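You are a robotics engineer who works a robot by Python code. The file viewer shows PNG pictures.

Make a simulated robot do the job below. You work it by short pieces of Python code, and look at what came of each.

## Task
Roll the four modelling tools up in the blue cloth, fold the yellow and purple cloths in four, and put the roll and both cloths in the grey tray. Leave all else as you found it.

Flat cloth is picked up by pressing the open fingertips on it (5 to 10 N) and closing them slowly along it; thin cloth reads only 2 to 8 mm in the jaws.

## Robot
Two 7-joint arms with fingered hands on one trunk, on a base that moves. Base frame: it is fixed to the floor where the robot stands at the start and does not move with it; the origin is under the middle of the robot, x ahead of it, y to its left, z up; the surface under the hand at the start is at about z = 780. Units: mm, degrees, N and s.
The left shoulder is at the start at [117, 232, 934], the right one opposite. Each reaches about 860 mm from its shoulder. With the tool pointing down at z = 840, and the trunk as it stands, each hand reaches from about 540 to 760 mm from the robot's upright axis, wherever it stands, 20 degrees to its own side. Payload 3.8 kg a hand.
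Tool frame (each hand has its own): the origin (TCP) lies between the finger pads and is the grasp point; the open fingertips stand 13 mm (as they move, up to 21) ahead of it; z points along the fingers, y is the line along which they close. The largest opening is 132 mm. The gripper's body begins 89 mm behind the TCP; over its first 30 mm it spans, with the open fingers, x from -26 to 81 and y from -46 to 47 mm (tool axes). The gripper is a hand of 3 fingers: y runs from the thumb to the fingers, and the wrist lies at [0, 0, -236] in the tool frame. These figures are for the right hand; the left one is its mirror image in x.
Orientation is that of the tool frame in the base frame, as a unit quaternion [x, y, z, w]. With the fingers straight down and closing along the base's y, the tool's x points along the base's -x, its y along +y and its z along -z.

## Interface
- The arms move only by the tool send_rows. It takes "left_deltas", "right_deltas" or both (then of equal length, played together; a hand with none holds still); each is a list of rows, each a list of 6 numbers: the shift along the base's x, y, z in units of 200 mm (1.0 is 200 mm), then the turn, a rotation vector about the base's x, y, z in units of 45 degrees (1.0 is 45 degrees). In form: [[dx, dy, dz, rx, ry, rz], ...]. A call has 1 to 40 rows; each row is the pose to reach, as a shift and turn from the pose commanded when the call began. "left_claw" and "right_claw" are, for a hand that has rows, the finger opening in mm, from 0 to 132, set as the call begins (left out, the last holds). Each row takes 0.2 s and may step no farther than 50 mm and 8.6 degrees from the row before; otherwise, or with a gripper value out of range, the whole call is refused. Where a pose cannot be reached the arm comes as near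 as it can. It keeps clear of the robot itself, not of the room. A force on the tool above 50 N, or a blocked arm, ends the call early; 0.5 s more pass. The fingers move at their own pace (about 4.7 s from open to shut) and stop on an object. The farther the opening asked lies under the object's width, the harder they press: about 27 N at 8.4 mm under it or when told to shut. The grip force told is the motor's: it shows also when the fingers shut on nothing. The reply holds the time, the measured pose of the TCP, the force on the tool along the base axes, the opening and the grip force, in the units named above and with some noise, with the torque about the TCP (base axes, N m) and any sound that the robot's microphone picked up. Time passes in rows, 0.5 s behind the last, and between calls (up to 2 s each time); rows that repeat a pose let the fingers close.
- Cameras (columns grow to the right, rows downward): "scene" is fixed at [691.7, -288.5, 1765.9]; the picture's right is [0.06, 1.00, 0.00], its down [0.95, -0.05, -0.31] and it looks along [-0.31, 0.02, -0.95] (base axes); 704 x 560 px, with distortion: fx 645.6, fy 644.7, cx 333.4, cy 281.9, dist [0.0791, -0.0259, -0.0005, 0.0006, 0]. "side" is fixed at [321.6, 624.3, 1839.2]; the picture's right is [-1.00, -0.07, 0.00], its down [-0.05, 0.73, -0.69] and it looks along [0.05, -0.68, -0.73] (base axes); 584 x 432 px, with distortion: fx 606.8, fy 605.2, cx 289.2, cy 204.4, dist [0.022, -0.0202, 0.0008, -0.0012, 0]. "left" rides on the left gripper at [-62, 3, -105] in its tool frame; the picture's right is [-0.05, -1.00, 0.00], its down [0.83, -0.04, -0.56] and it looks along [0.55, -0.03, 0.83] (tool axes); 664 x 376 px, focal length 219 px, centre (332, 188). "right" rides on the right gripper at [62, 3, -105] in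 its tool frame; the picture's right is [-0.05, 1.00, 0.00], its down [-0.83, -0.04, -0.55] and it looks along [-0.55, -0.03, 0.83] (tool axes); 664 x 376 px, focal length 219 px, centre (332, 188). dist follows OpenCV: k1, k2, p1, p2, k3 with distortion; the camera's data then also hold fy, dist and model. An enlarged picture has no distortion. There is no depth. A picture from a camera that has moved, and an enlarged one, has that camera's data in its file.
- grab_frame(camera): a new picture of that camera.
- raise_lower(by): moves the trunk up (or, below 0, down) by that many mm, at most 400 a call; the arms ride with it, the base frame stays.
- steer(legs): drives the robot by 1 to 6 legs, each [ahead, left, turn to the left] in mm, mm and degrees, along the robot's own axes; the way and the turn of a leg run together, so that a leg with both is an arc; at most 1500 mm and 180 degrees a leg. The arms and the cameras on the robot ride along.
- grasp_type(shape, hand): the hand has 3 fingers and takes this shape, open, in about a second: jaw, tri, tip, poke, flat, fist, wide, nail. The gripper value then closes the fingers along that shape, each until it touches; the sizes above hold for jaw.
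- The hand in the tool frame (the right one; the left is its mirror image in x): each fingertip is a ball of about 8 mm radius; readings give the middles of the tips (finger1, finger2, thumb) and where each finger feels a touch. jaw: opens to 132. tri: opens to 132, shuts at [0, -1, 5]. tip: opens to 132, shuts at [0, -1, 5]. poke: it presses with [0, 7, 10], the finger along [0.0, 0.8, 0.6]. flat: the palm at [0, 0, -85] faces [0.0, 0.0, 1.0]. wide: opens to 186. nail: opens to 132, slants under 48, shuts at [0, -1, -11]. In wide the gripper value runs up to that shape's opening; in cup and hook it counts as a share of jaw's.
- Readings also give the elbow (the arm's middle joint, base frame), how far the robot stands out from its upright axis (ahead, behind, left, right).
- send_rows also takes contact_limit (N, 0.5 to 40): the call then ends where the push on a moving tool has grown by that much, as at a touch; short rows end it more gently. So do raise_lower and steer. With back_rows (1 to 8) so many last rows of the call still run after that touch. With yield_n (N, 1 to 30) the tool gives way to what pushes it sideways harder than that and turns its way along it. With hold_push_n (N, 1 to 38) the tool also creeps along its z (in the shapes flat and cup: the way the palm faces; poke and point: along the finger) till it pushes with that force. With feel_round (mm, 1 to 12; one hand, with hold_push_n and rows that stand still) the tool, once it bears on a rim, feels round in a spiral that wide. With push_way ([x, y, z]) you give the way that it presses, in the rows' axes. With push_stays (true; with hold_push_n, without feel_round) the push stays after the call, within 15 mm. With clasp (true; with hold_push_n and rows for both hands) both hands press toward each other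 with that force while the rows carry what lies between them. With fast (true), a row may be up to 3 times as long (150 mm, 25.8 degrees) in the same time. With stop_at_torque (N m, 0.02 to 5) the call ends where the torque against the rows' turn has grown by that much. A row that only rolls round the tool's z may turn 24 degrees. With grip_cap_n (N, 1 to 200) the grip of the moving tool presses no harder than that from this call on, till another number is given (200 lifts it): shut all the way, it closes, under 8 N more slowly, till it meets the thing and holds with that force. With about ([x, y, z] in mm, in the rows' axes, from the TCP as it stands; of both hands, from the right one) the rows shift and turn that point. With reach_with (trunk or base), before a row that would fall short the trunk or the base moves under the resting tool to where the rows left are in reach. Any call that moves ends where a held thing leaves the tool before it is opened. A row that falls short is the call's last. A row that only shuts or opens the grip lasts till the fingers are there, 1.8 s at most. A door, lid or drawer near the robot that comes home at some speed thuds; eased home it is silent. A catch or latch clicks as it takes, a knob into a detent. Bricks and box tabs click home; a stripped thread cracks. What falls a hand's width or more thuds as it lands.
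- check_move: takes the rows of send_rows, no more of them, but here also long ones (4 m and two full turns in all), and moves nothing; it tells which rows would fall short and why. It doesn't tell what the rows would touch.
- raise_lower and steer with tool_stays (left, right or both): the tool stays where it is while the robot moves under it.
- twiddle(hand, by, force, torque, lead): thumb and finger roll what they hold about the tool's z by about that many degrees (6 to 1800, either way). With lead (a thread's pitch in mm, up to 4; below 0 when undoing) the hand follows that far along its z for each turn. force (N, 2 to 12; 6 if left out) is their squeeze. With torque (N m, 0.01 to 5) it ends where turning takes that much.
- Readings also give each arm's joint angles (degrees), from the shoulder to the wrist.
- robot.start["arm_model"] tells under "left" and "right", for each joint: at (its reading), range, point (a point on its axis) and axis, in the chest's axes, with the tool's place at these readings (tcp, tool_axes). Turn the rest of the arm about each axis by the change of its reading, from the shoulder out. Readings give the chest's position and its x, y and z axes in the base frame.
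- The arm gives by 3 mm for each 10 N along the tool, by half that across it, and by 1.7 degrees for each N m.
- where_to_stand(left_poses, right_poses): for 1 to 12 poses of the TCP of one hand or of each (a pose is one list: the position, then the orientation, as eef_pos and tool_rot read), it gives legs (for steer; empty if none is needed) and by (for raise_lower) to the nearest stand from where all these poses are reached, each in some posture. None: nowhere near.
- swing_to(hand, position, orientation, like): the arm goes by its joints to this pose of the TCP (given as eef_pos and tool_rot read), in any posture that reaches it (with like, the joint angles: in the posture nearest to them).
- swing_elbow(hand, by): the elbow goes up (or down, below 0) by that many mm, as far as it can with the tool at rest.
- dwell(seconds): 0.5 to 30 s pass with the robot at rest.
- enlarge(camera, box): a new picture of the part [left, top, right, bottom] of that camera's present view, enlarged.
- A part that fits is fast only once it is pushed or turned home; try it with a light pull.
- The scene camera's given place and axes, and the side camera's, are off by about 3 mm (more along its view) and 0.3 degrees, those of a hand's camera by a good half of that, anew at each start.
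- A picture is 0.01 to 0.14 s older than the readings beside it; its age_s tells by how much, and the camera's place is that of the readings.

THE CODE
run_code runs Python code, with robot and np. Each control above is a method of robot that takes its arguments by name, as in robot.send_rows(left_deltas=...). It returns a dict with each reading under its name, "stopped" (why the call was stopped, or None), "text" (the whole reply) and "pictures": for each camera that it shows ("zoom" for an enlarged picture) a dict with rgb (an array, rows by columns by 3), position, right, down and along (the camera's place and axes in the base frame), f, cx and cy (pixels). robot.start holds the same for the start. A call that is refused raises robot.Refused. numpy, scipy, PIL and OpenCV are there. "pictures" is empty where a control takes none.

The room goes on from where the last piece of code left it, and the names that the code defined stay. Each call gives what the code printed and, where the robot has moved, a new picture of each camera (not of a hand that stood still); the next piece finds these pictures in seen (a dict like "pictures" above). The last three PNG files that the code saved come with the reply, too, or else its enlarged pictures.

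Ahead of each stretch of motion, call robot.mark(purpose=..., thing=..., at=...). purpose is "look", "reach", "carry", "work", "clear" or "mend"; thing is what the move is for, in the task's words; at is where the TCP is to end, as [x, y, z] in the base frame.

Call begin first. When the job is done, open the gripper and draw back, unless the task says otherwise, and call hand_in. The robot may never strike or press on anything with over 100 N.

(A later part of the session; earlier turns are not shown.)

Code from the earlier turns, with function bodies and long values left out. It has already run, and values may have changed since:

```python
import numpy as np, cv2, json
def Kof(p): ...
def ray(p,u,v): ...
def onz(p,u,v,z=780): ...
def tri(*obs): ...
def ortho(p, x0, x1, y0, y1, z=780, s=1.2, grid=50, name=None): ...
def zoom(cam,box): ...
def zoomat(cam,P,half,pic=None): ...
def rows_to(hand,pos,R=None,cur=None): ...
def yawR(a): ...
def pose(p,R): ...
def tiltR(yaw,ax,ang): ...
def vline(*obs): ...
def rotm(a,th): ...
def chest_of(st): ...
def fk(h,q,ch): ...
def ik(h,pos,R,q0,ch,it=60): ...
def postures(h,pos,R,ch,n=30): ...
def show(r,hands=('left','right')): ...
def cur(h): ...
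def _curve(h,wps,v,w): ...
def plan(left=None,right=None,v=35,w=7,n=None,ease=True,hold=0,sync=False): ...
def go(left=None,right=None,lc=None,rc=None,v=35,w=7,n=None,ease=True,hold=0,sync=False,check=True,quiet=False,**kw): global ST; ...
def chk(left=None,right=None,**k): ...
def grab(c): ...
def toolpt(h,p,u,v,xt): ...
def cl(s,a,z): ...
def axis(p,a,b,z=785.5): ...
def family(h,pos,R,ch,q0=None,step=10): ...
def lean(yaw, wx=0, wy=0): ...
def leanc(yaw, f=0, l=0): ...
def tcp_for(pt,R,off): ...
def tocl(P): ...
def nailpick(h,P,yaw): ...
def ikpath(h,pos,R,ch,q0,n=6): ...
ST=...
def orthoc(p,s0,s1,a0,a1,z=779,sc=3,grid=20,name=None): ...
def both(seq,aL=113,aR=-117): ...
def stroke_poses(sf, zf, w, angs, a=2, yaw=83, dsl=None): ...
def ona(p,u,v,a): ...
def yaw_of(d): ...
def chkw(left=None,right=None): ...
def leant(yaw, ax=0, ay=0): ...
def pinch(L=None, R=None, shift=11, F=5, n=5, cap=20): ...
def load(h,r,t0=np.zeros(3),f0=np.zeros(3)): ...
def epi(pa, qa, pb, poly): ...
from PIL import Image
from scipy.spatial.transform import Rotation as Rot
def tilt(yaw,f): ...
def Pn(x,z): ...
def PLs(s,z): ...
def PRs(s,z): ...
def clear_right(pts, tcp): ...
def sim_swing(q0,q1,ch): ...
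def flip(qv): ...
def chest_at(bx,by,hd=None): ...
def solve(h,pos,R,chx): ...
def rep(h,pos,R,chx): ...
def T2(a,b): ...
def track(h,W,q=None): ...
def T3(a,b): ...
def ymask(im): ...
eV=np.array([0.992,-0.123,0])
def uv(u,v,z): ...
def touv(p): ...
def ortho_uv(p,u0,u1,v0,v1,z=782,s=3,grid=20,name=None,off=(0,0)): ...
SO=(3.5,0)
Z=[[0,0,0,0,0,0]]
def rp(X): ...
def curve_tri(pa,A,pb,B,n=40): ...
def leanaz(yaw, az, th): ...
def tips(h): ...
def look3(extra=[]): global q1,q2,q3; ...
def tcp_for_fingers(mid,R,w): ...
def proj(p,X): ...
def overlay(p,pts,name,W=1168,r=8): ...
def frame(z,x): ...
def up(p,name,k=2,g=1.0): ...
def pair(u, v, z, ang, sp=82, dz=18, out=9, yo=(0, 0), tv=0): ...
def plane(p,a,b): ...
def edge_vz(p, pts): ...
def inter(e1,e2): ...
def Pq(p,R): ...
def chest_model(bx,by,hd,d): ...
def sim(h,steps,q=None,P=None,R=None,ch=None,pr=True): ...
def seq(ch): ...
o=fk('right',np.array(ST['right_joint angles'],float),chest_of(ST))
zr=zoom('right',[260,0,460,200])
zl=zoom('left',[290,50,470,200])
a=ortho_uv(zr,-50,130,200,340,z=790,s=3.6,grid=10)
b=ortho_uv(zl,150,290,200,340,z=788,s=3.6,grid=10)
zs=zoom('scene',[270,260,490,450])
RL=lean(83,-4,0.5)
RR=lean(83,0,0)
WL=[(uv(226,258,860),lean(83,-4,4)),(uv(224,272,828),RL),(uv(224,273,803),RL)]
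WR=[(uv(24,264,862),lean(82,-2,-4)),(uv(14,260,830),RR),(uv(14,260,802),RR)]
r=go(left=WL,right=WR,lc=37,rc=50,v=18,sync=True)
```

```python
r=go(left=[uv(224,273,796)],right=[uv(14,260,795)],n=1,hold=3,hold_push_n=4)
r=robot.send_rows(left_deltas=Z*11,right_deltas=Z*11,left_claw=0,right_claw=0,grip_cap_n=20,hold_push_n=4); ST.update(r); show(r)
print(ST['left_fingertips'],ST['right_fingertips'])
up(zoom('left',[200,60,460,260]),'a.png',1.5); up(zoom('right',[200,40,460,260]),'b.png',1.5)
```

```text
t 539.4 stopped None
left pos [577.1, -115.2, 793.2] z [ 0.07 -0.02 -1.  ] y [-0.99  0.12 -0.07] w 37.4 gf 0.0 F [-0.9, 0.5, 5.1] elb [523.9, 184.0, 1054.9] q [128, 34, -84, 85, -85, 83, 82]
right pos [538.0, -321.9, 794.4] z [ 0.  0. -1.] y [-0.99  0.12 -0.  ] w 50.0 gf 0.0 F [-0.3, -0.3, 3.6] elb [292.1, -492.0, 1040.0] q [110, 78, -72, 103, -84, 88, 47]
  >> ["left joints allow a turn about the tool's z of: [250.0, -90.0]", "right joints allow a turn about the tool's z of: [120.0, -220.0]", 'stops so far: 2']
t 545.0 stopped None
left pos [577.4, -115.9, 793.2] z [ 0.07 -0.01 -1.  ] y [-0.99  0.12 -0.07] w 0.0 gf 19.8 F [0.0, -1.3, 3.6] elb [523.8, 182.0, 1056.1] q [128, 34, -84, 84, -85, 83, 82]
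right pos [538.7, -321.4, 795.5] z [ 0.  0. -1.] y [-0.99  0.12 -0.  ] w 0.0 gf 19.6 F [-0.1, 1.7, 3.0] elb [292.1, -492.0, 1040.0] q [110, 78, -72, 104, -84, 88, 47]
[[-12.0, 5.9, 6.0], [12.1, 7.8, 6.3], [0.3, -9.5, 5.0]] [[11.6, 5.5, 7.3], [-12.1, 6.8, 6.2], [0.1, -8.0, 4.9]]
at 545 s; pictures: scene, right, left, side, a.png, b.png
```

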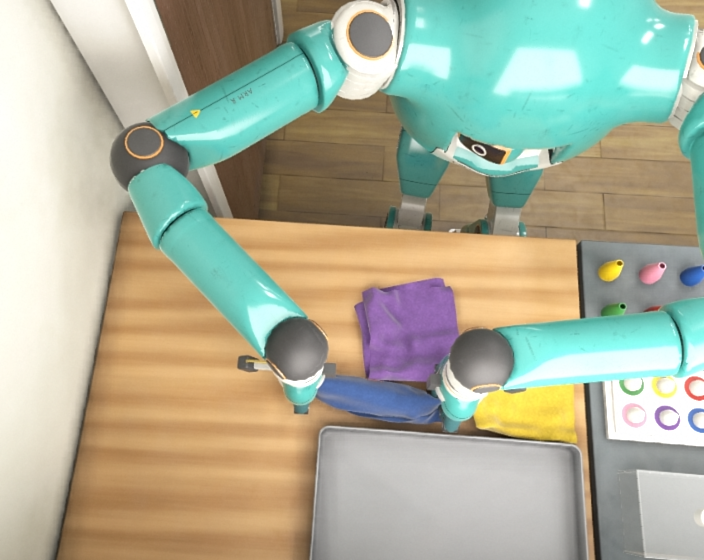

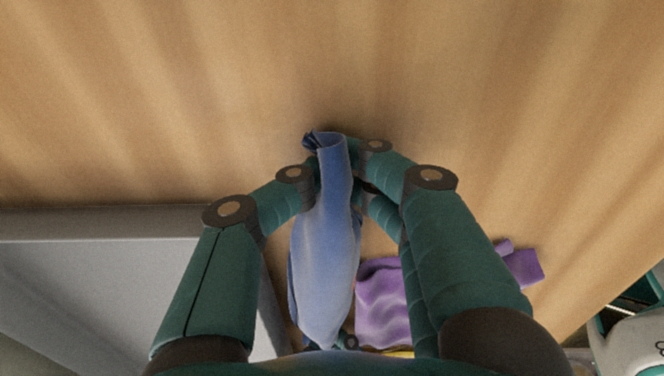

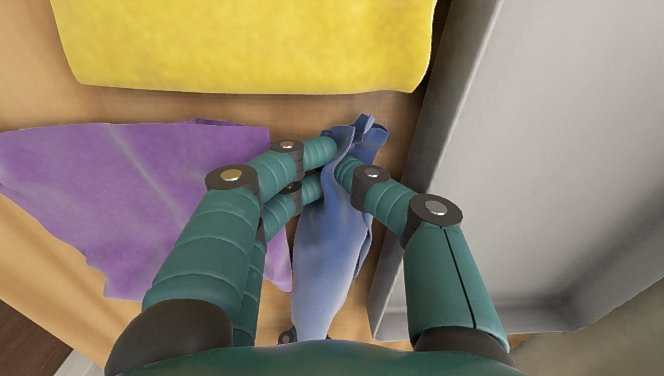

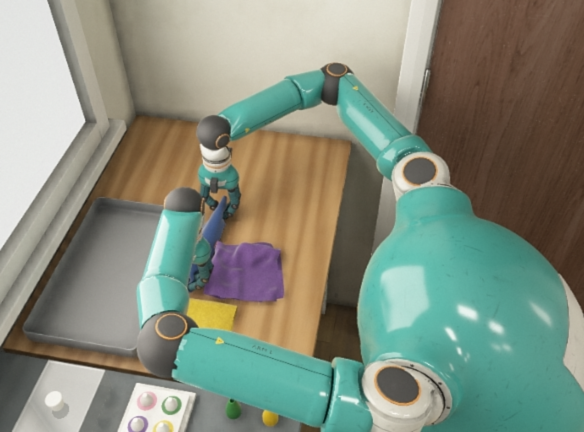

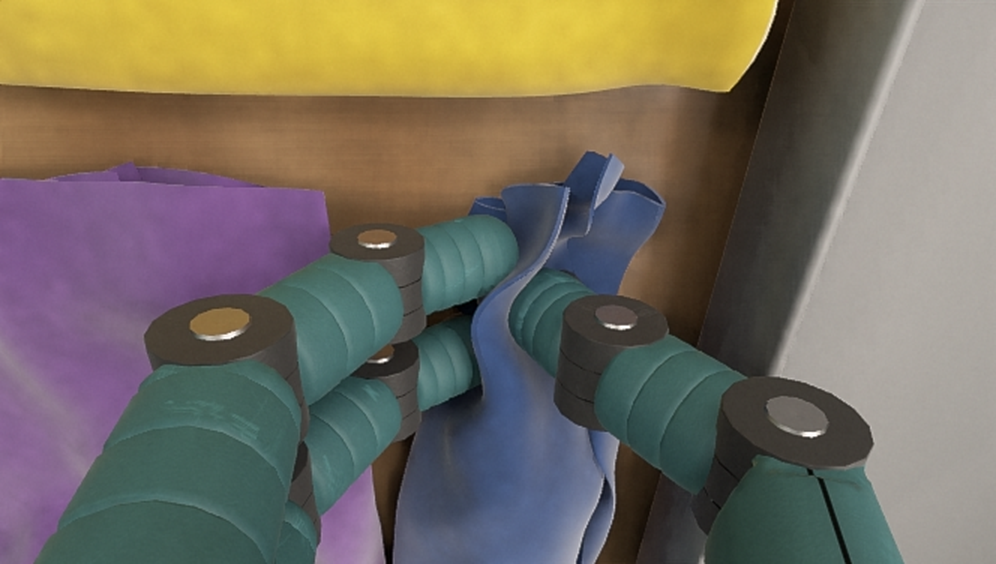

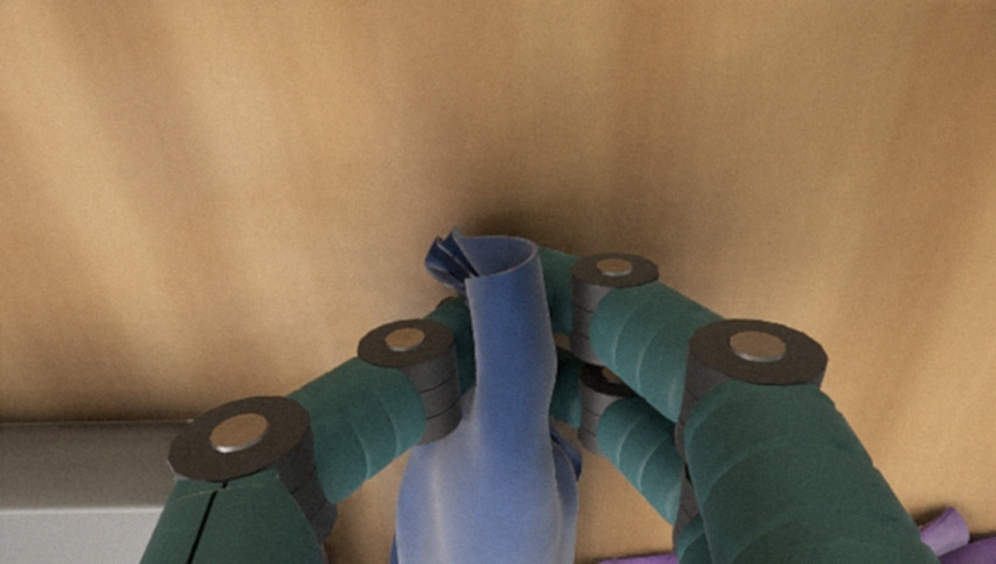

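```python
def LV(th,side=0): return Rot.from_rotvec(np.radians(side)*(-eV))*leanaz(83,173,th)
WL=[(uv(224,272,825),LV(4)),(uv(236,282,862),LV(8)),(uv(275,335,876),LV(16)),(uv(322,410,866),LV(26))]
WR=[(uv(14,262,827),LV(1)),(uv(26,276,863),LV(6)),(uv(65,333,876),LV(15)),(uv(112,410,866),LV(26))]
track('right',WR)
robot.mark(purpose='carry',thing='roll',at=[float(x) for x in uv(124,512,803)])
r=go(left=WL,right=WR,v=17,w=5,sync=True,hold=1)
print(ST['left_fingertips'],ST['right_fingertips'])
up(zoom('side',[30,170,230,350]),'a.png',1.7); up(zoom('scene',[320,440,560,560]),'b.png',1.5)
```

```text
r [ 541. -322.  827.] err 0.1 [113, 79, -71, 103, -82, 91, 47] elb [ 290. -491. 1052.] clr 103
r [ 556. -312.  863.] err 0.1 [116, 78, -69, 104, -84, 92, 49] elb [ 293. -487. 1064.] clr 107
r [ 617. -280.  876.] err 0.0 [119, 71, -69, 98, -92, 88, 52] elb [ 328. -461. 1063.] clr 138
r [ 699. -243.  866.] err 0.0 [119, 60, -71, 90, -104, 79, 54] elb [ 369. -422. 1049.] clr 174
t 548.4 stopped None
left pos [726.4, -34.5, 862.9] z [ 0.43 -0.05 -0.9 ] y [-0.89  0.11 -0.43] w 0.0 gf 20.3 F [-0.4, -0.6, -0.9] elb [522.9, 259.0, 1084.9] q [131, 48, -85, 86, -101, 78, 72]
right pos [699.8, -243.0, 863.8] z [ 0.43 -0.05 -0.9 ] y [-0.89  0.11 -0.43] w 0.0 gf 19.9 F [-0.4, 0.9, -0.9] elb [370.0, -422.1, 1047.0] q [119, 60, -71, 89, -104, 80, 54]
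  >> ["left joints allow a turn about the tool's z of: [240.0, -100.0]", "right joints allow a turn about the tool's z of: [120.0, -220.0]", 'stops so far: 2']
[[-11.5, 5.7, 5.6], [12.0, 7.2, 5.9], [-0.5, -7.6, 4.9]] [[11.6, 5.5, 7.3], [-12.4, 6.3, 5.6], [0.1, -8.0, 4.9]]
at 549 s; pictures: scene, right, left, side, a.png, b.png
```

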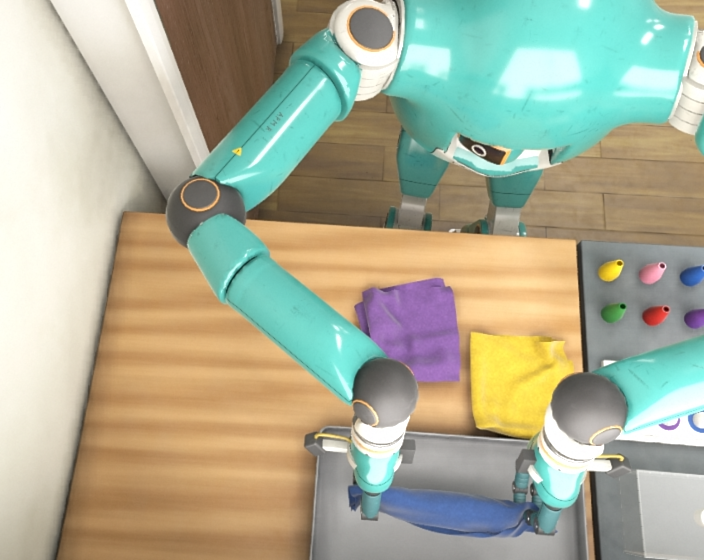

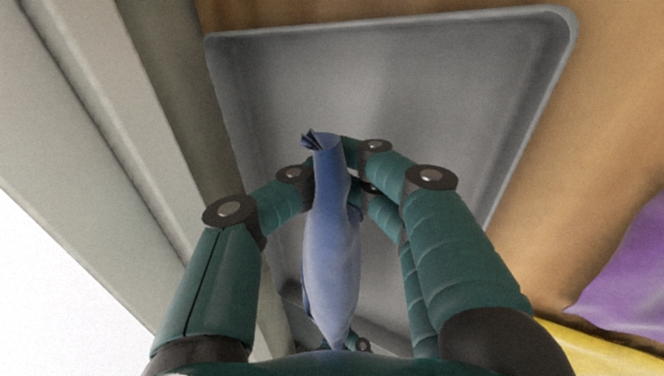

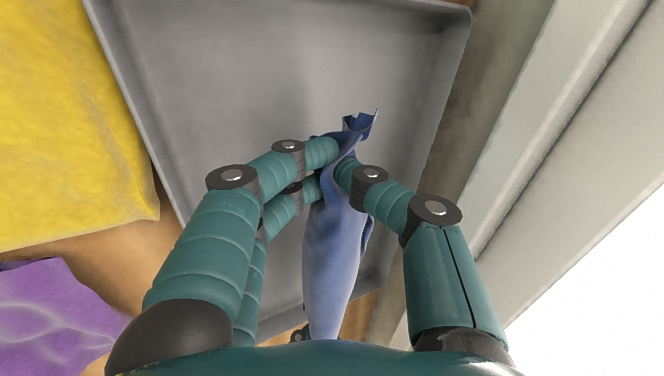

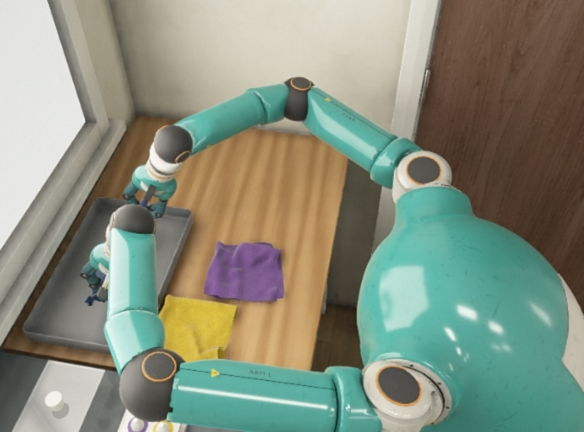

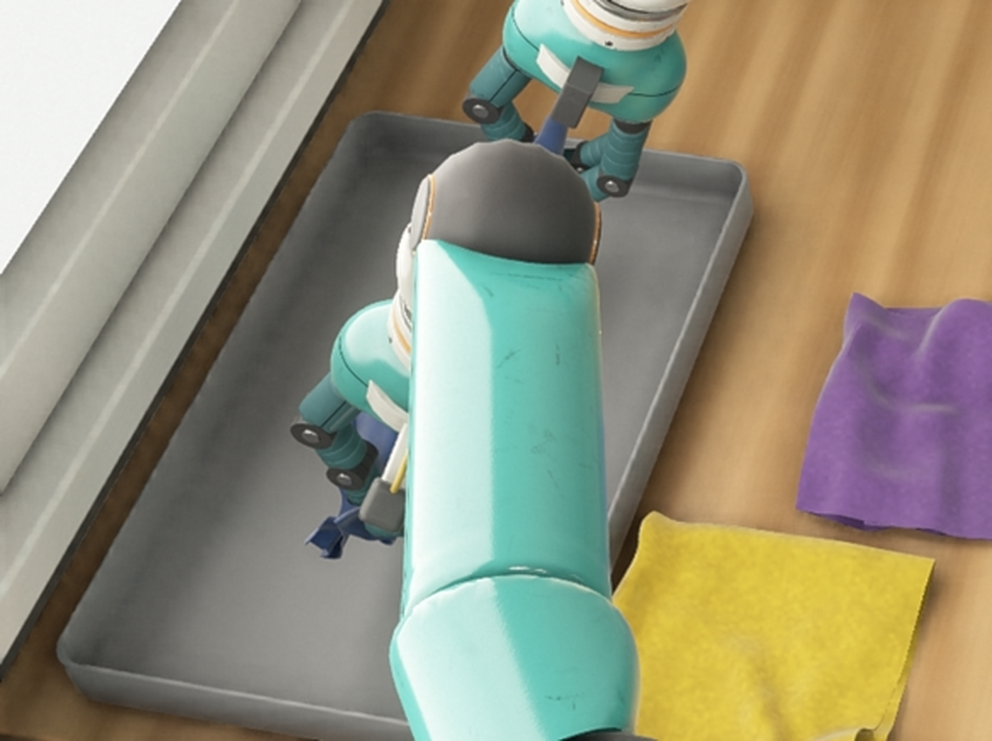

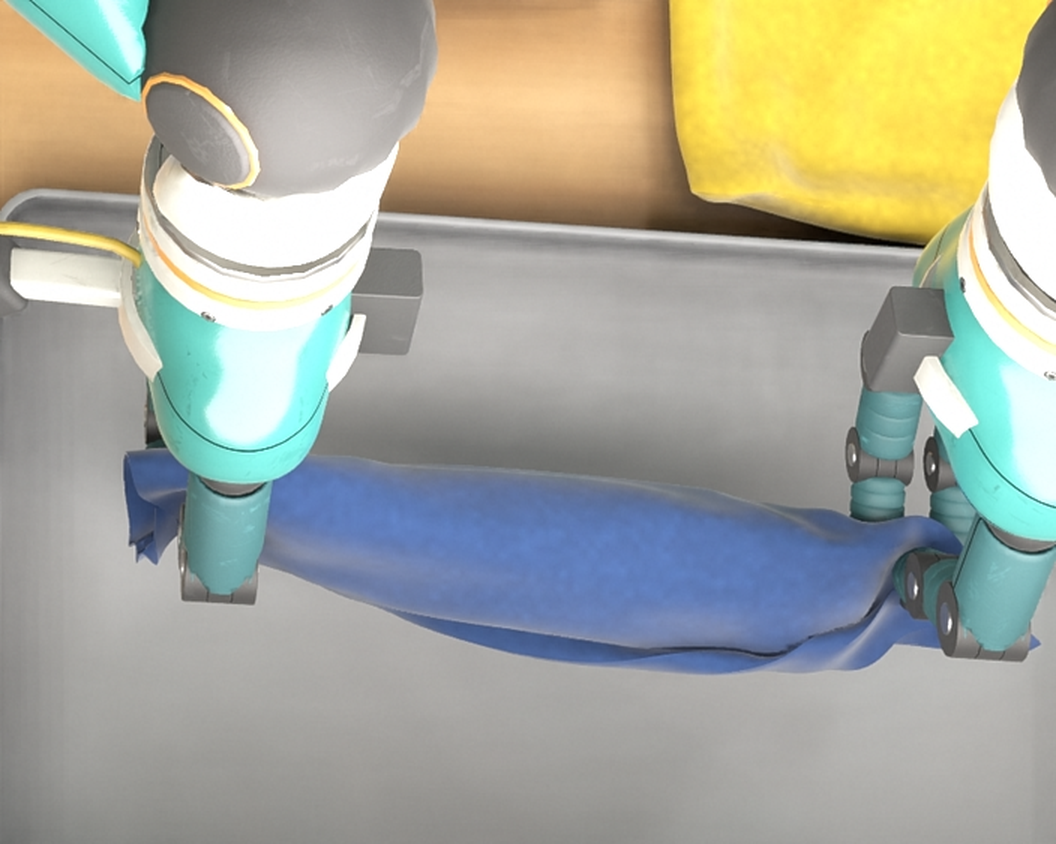

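```python
pl=grab('left'); pr=grab('right')
def line_pts(v,z,us): return [np.r_[uv(u,v,z),1.2] for u in us]
us=range(40,420,20)
pts=line_pts(551.6,859.7,us)+line_pts(547.7,891.9,us)+line_pts(560,810,us)+line_pts(555,782,us)+line_pts(321,810,us)
def ok(p,X): 
    d=np.array(X[:3])-np.array(p['position']); return d@np.array(p['along'])>20
overlay(pl,[x for x in pts if ok(pl,x)],'a.png',W=1328); overlay(pr,[x for x in pts if ok(pr,x)],'b.png',W=1328)
```

```text
at 549 s; pictures: a.png, b.png
```

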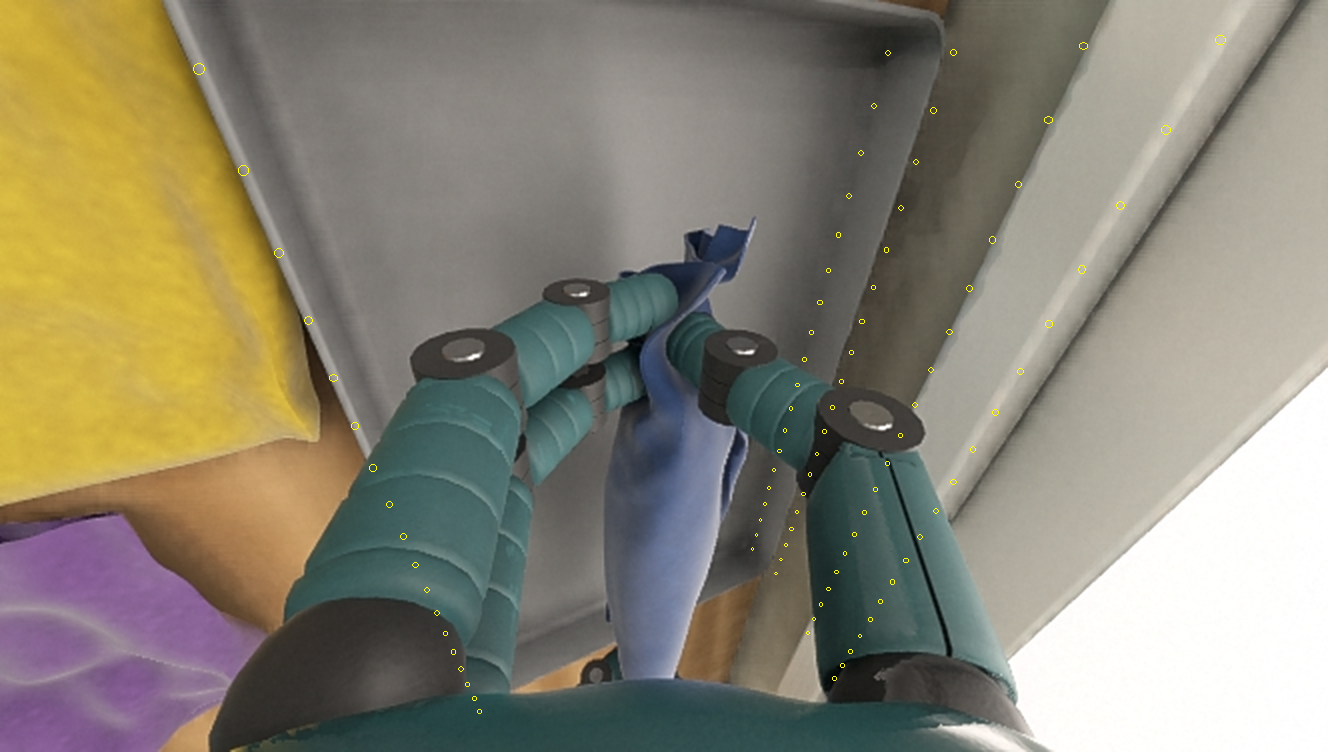

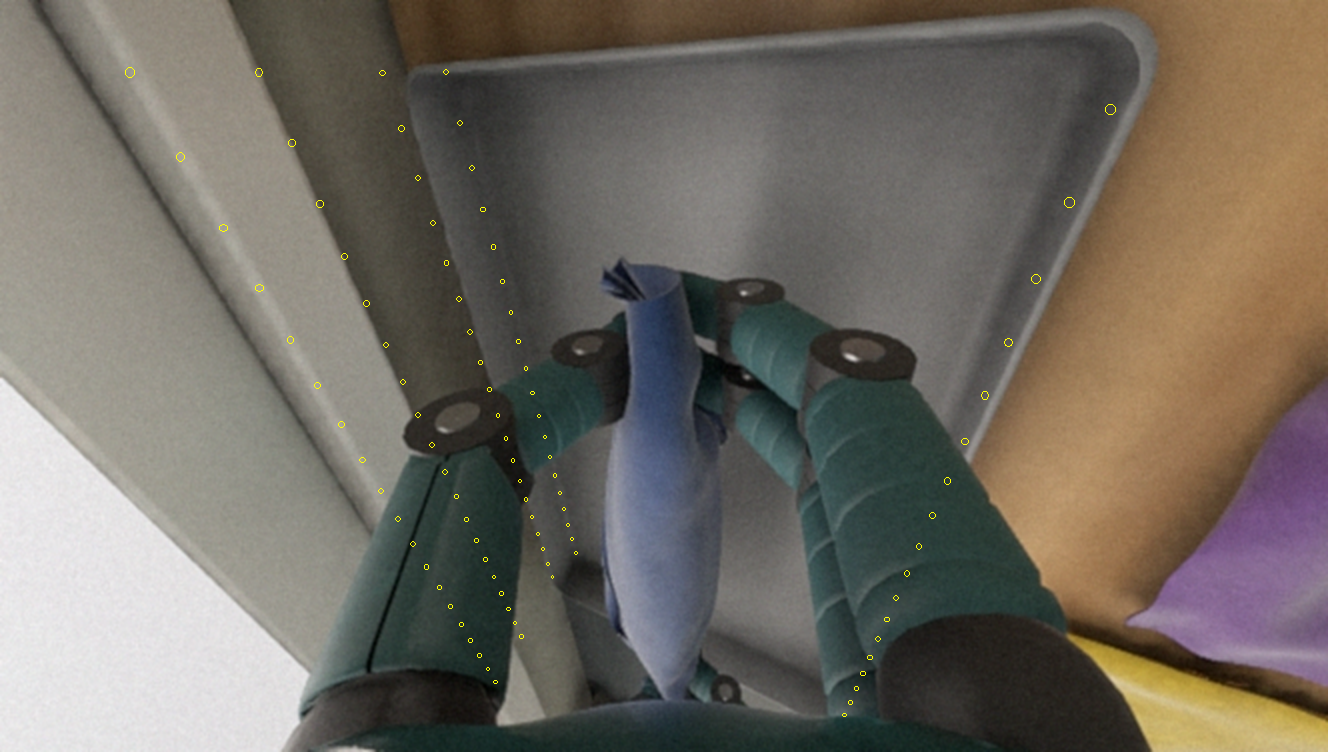

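```python
WL=[(uv(331,452,838),LV(30)),(uv(334,484,810),LV(32)),(uv(334,500,804),LV(32)),(uv(334,515,803),LV(32))]
WR=[(uv(121,452,838),LV(30)),(uv(124,484,810),LV(32)),(uv(124,500,804),LV(32)),(uv(124,515,803),LV(32))]
r=go(left=WL,right=WR,v=12,w=5,sync=True,hold=1)
print(ST['left_fingertips'],ST['right_fingertips'])
up(zoom('side',[20,170,200,350]),'a.png',1.7); up(zoom('left',[220,70,500,340]),'b.png',1.5); up(zoom('right',[170,70,450,340]),'c.png',1.5)
```

```text
t 551.3 stopped None
left pos [830.1, -35.8, 803.3] z [ 0.53 -0.06 -0.85] y [-0.84  0.11 -0.53] w 0.0 gf 19.6 F [-0.4, -0.7, -0.5] elb [531.1, 218.9, 1038.0] q [124, 40, -89, 62, -107, 64, 61]
right pos [804.2, -245.1, 802.9] z [ 0.53 -0.06 -0.85] y [-0.84  0.1  -0.53] w 0.0 gf 20.9 F [-0.5, 0.5, -0.4] elb [411.0, -363.0, 1004.1] q [115, 46, -73, 63, -112, 65, 44]
  >> ["left joints allow a turn about the tool's z of: [230.0, -110.0]", "right joints allow a turn about the tool's z of: [130.0, -220.0]", 'stops so far: 2']
[[-11.5, 5.7, 5.6], [12.0, 7.2, 5.9], [-0.5, -7.6, 4.9]] [[11.6, 5.5, 7.3], [-12.4, 6.3, 5.6], [0.1, -8.0, 4.9]]
at 551 s; pictures: scene, right, left, side, a.png, b.png, c.png
```

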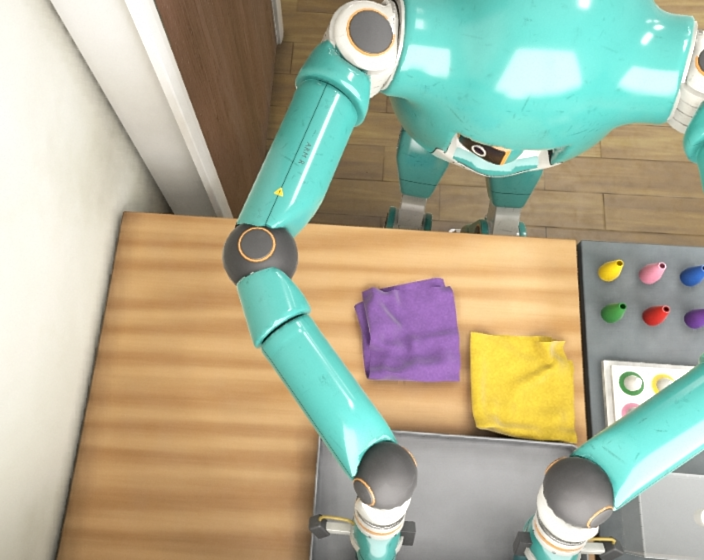

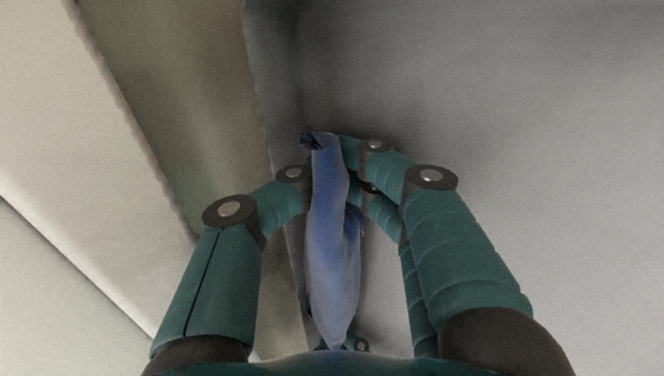

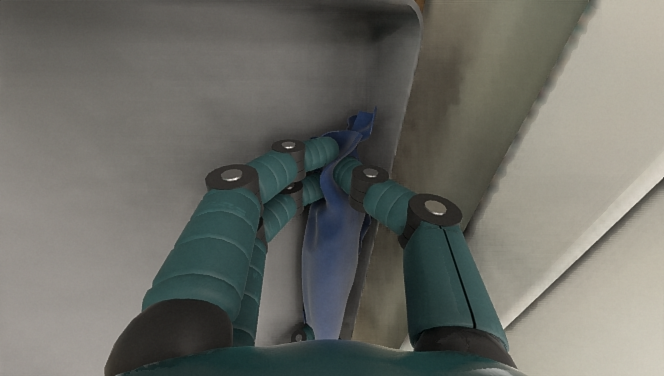

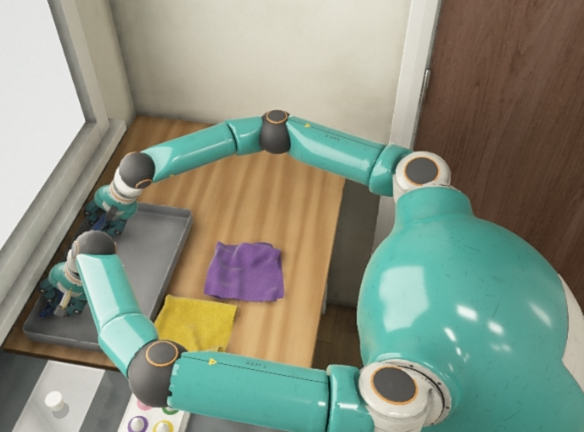

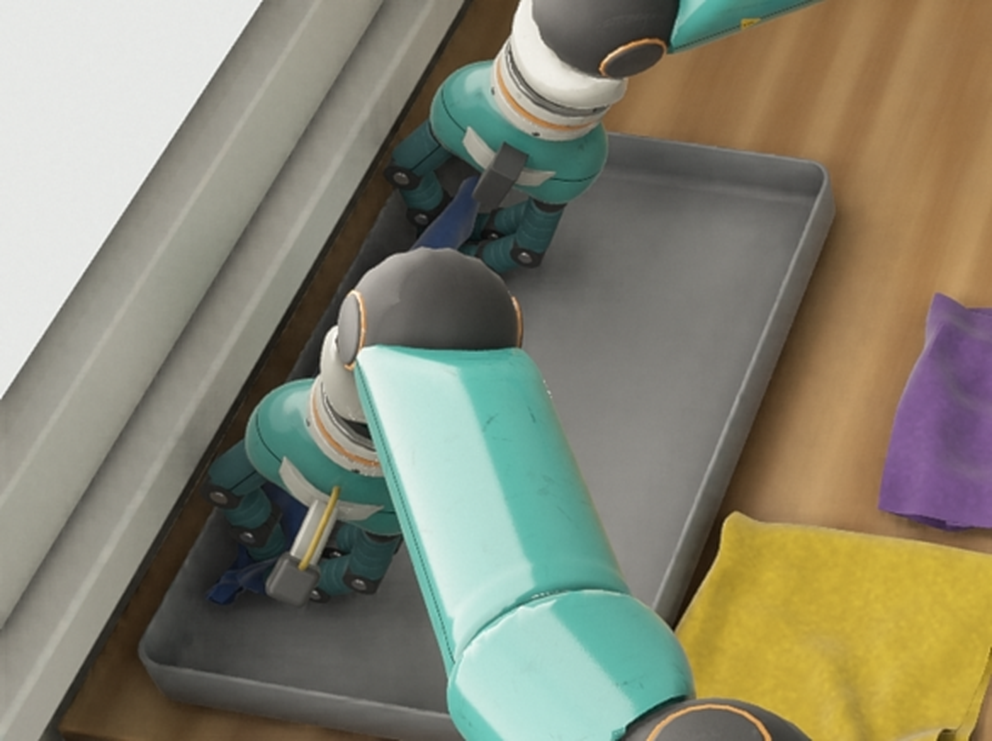

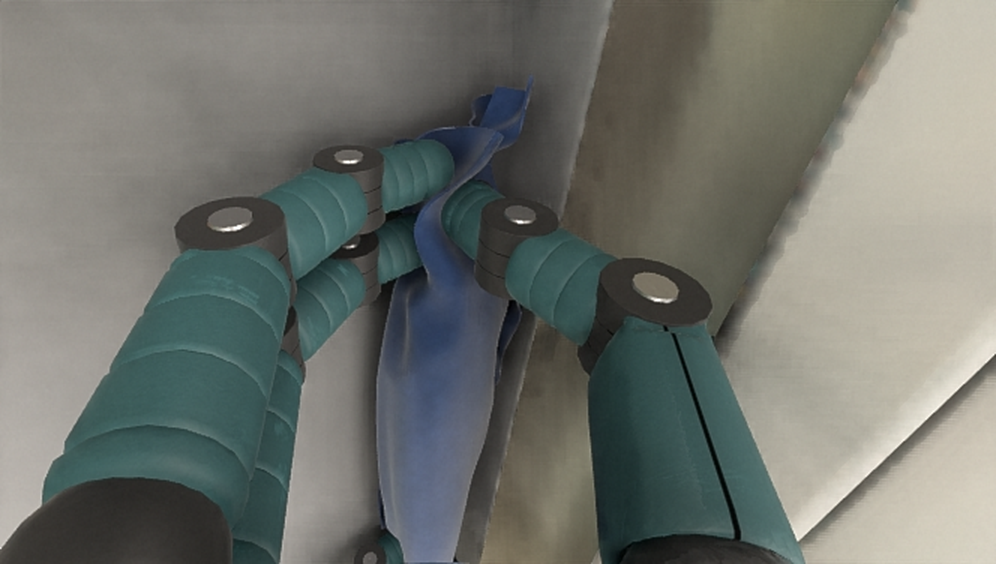

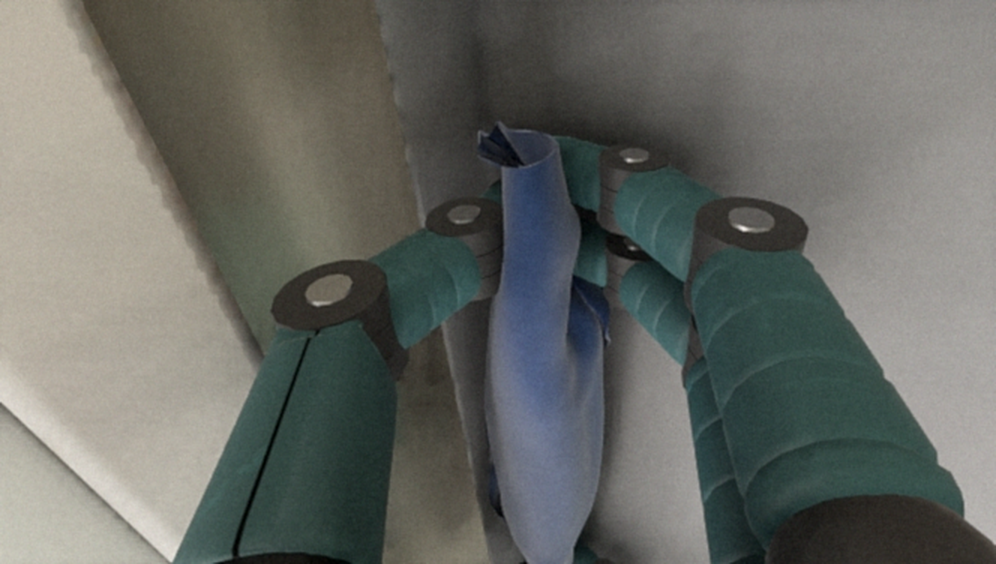

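```python
zs=zoom('scene',[335,260,595,460]); ortho_uv(zs,60,440,60,340,z=785,s=3.2,grid=20,name='a.png',off=SO)
zd=zoom('side',[140,225,300,345]); up(zd,'b.png',2)
```

```text
at 551 s; pictures: a.png, b.png
```

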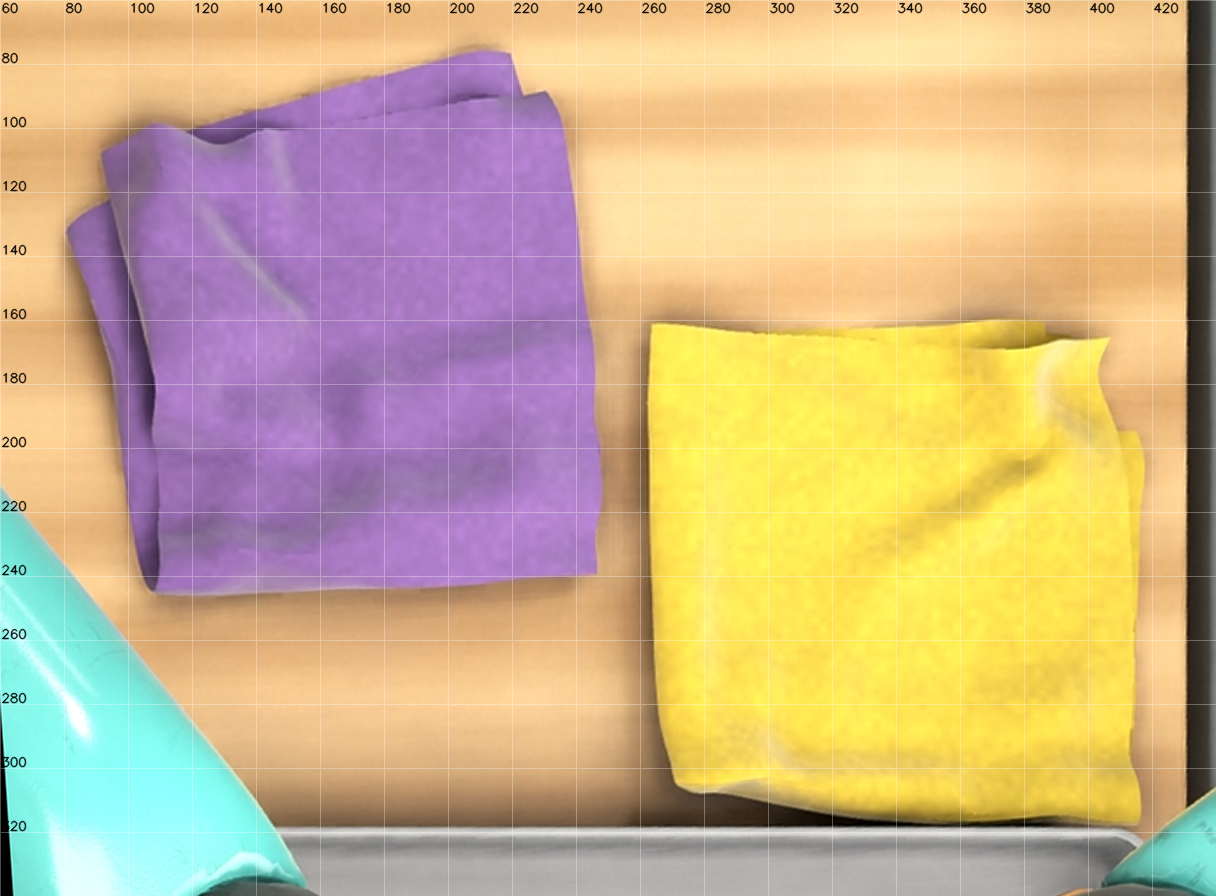

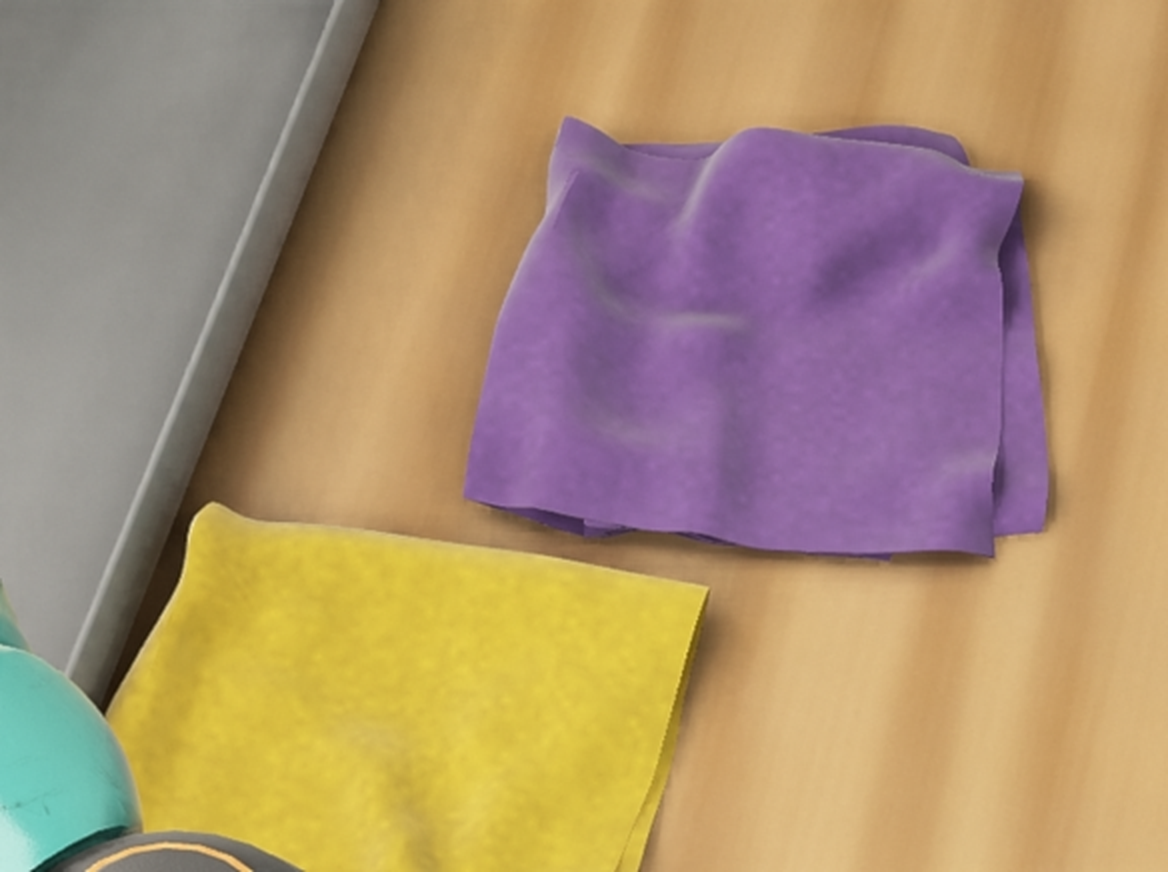

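```python
def HL(yaw,side,back=0): 
    # side: wrist toward +u, back: wrist toward the robot
    az=np.radians(yaw); return lean(yaw,side*np.cos(az)-back*np.sin(az),side*np.sin(az)+back*np.cos(az))
robot.mark(purpose='clear',thing='roll',at=[float(x) for x in uv(124,488,852)])
WL=[(uv(334,515,805),LV(32)),(uv(334,514,809),LV(32)),(uv(334,509,820),LV(32)),(uv(334,488,852),LV(31))]
WR=[(uv(124,515,805),LV(32)),(uv(124,514,809),LV(32)),(uv(124,509,820),LV(32)),(uv(124,488,852),LV(31))]
def rows_from(h,W):
    p0,R0=cur(h); return [[float(x) for x in np.r_[(p-p0)/200,np.degrees((R*R0.inv()).as_rotvec())/45]] for p,R in W]
def seg(u): return [(uv(u,v_,z_),LV(th)) for v_,z_,th in((515,803,32),(515,804,32),(515,806,32),(514,808,32),(513,812,32),(509,820,32),(501,833,32),(488,852,31))]
r=robot.send_rows(left_deltas=rows_from('left',seg(334)),right_deltas=rows_from('right',seg(124)),left_claw=38,right_claw=30); ST.update(r); show(r)
up(zoom('left',[220,40,500,340]),'b.png',1.5); up(zoom('right',[170,40,450,340]),'c.png',1.5)
```

```text
t 553.6 stopped None
left pos [804.6, -33.2, 851.5] z [ 0.51 -0.07 -0.86] y [-0.85  0.11 -0.51] w 39.6 gf 0.0 F [-0.1, -0.1, -0.5] elb [527.9, 237.0, 1067.2] q [128, 44, -87, 70, -104, 70, 62]
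right pos [778.7, -241.2, 852.1] z [ 0.51 -0.07 -0.86] y [-0.85  0.1  -0.52] w 30.2 gf 0.1 F [-0.2, 0.4, -0.4] elb [401.0, -379.0, 1034.9] q [119, 50, -73, 71, -109, 71, 46]
at 554 s; pictures: scene, right, left, side, b.png, c.png
```

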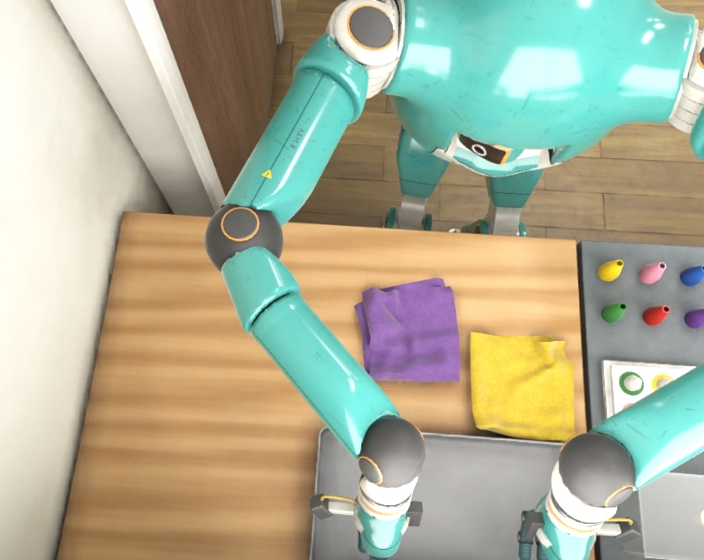

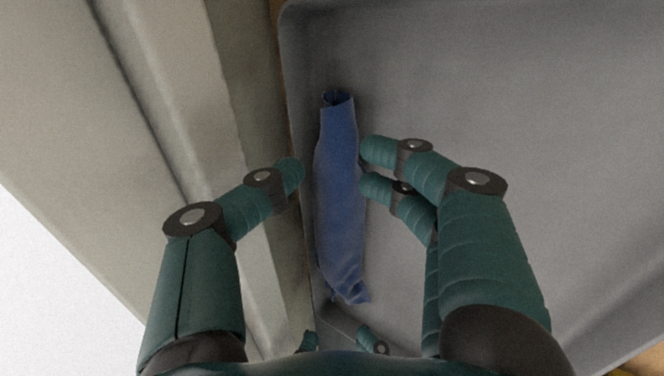

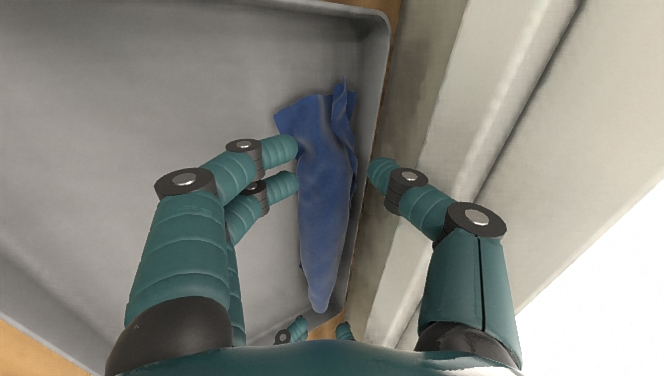

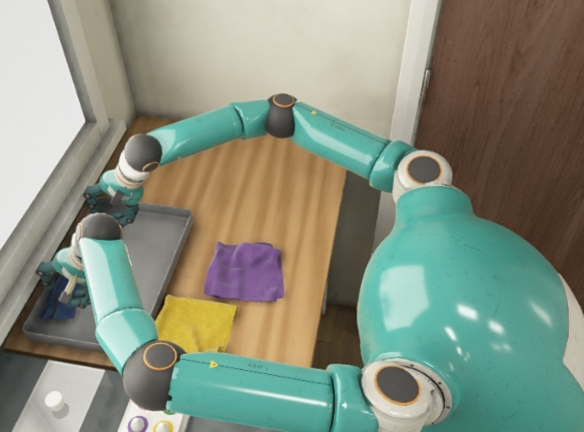

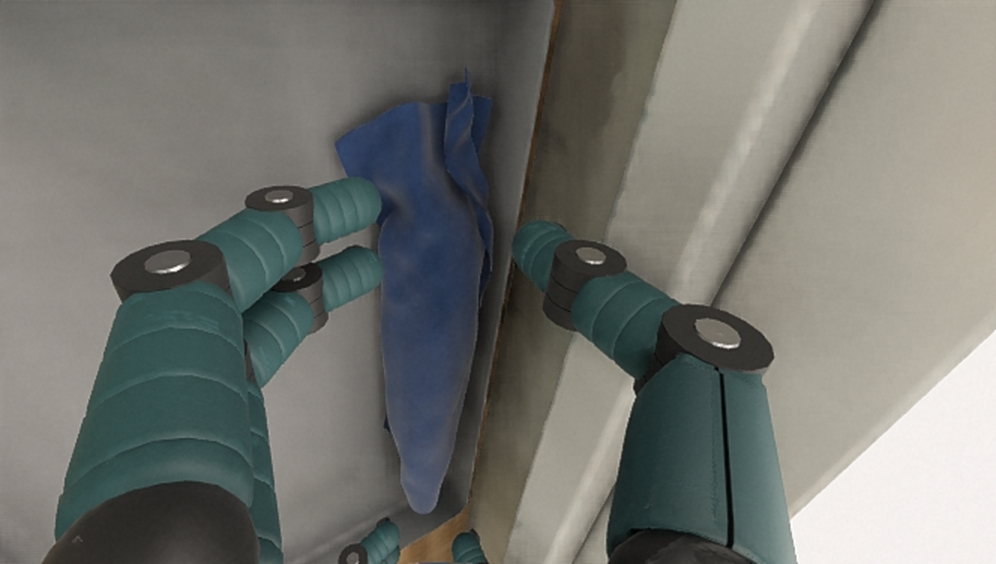

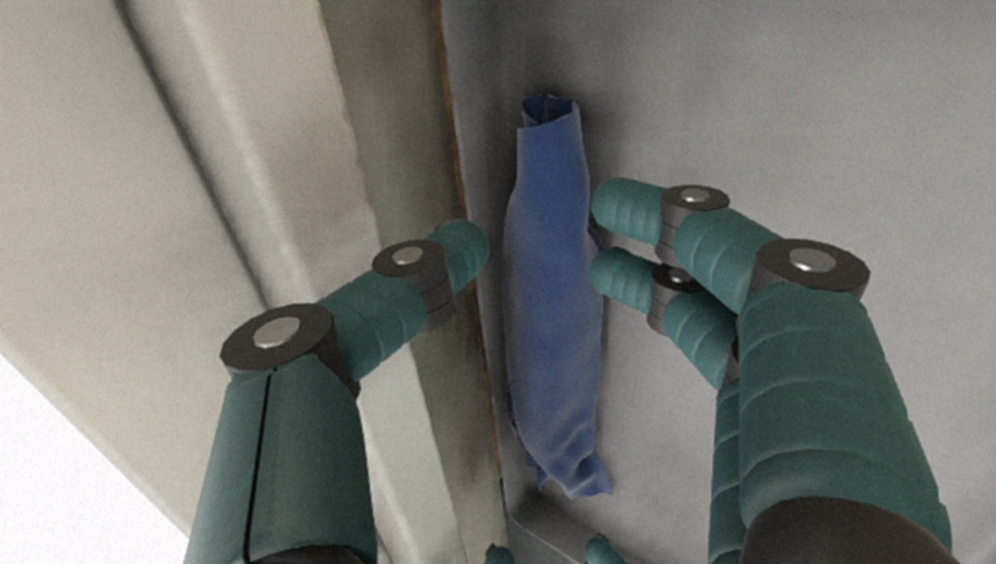

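```python
robot.mark(purpose='reach',thing='purple cloth',at=[float(x) for x in uv(131,233,796)])
WL=[(uv(305,420,876),LV(24)),(uv(240,290,872),HL(87,5,6)),(uv(220,226,838),HL(89,7,-3)),(uv(219,223,822),HL(89,7,-3))]
WR=[(uv(126,420,876),LV(24)),(uv(129,296,872),HL(87,-5,6)),(uv(131,236,838),HL(89,-7,-3)),(uv(131,233,822),HL(89,-7,-3))]
track('right',WR)
r=go(left=WL,right=WR,v=30,w=6,sync=True)
zl=zoom('left',[130,50,430,280]); zr=zoom('right',[250,20,570,270])
up(zl,'a.png',1.7); up(zr,'b.png',1.7)
a=ortho_uv(zr,70,190,160,280,z=784,s=4.5,grid=10); b=ortho_uv(zl,160,280,160,280,z=784,s=4.5,grid=10)
Image.fromarray(np.hstack([a,b])).save('c.png')
for h in('left','right'): print([np.r_[touv(t),t[2]].round(0) for t in tips(h)])
```

```text
r [ 711. -231.  876.] err 0.0 [121, 57, -72, 84, -102, 81, 51] elb [ 383. -403. 1055.] clr 187
r [ 588. -212.  872.] err 0.0 [119, 65, -67, 98, -83, 91, 53] elb [ 353. -439. 1057.] clr 159
r [ 529. -203.  838.] err 0.0 [115, 67, -67, 105, -77, 91, 55] elb [ 342. -453. 1042.] clr 148
r [ 526. -203.  822.] err 0.0 [113, 67, -68, 106, -78, 89, 55] elb [ 341. -455. 1035.] clr 146
t 556.6 stopped None
left pos [526.7, -114.3, 822.6] z [-0.05 -0.12 -0.99] y [-1.    0.02  0.05] w 39.6 gf 0.1 F [-0.2, -0.1, -0.3] elb [527.1, 212.0, 1061.9] q [127, 39, -79, 94, -78, 81, 92]
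right pos [525.7, -202.1, 821.6] z [-0.06  0.12 -0.99] y [-1.    0.01  0.06] w 30.2 gf 0.0 F [-0.3, 0.0, -0.5] elb [341.1, -454.8, 1037.3] q [113, 67, -68, 106, -78, 89, 55]
  >> ["left joints allow a turn about the tool's z of: [260.0, -80.0]", "right joints allow a turn about the tool's z of: [120.0, -230.0]", 'stops so far: 2']
[array([227., 193., 817.]), array([203., 195., 820.]), array([221., 251., 817.])]
[array([118., 210., 816.]), array([142., 208., 819.]), array([135., 256., 816.])]
at 557 s; pictures: scene, right, left, side, a.png, b.png, c.png
```

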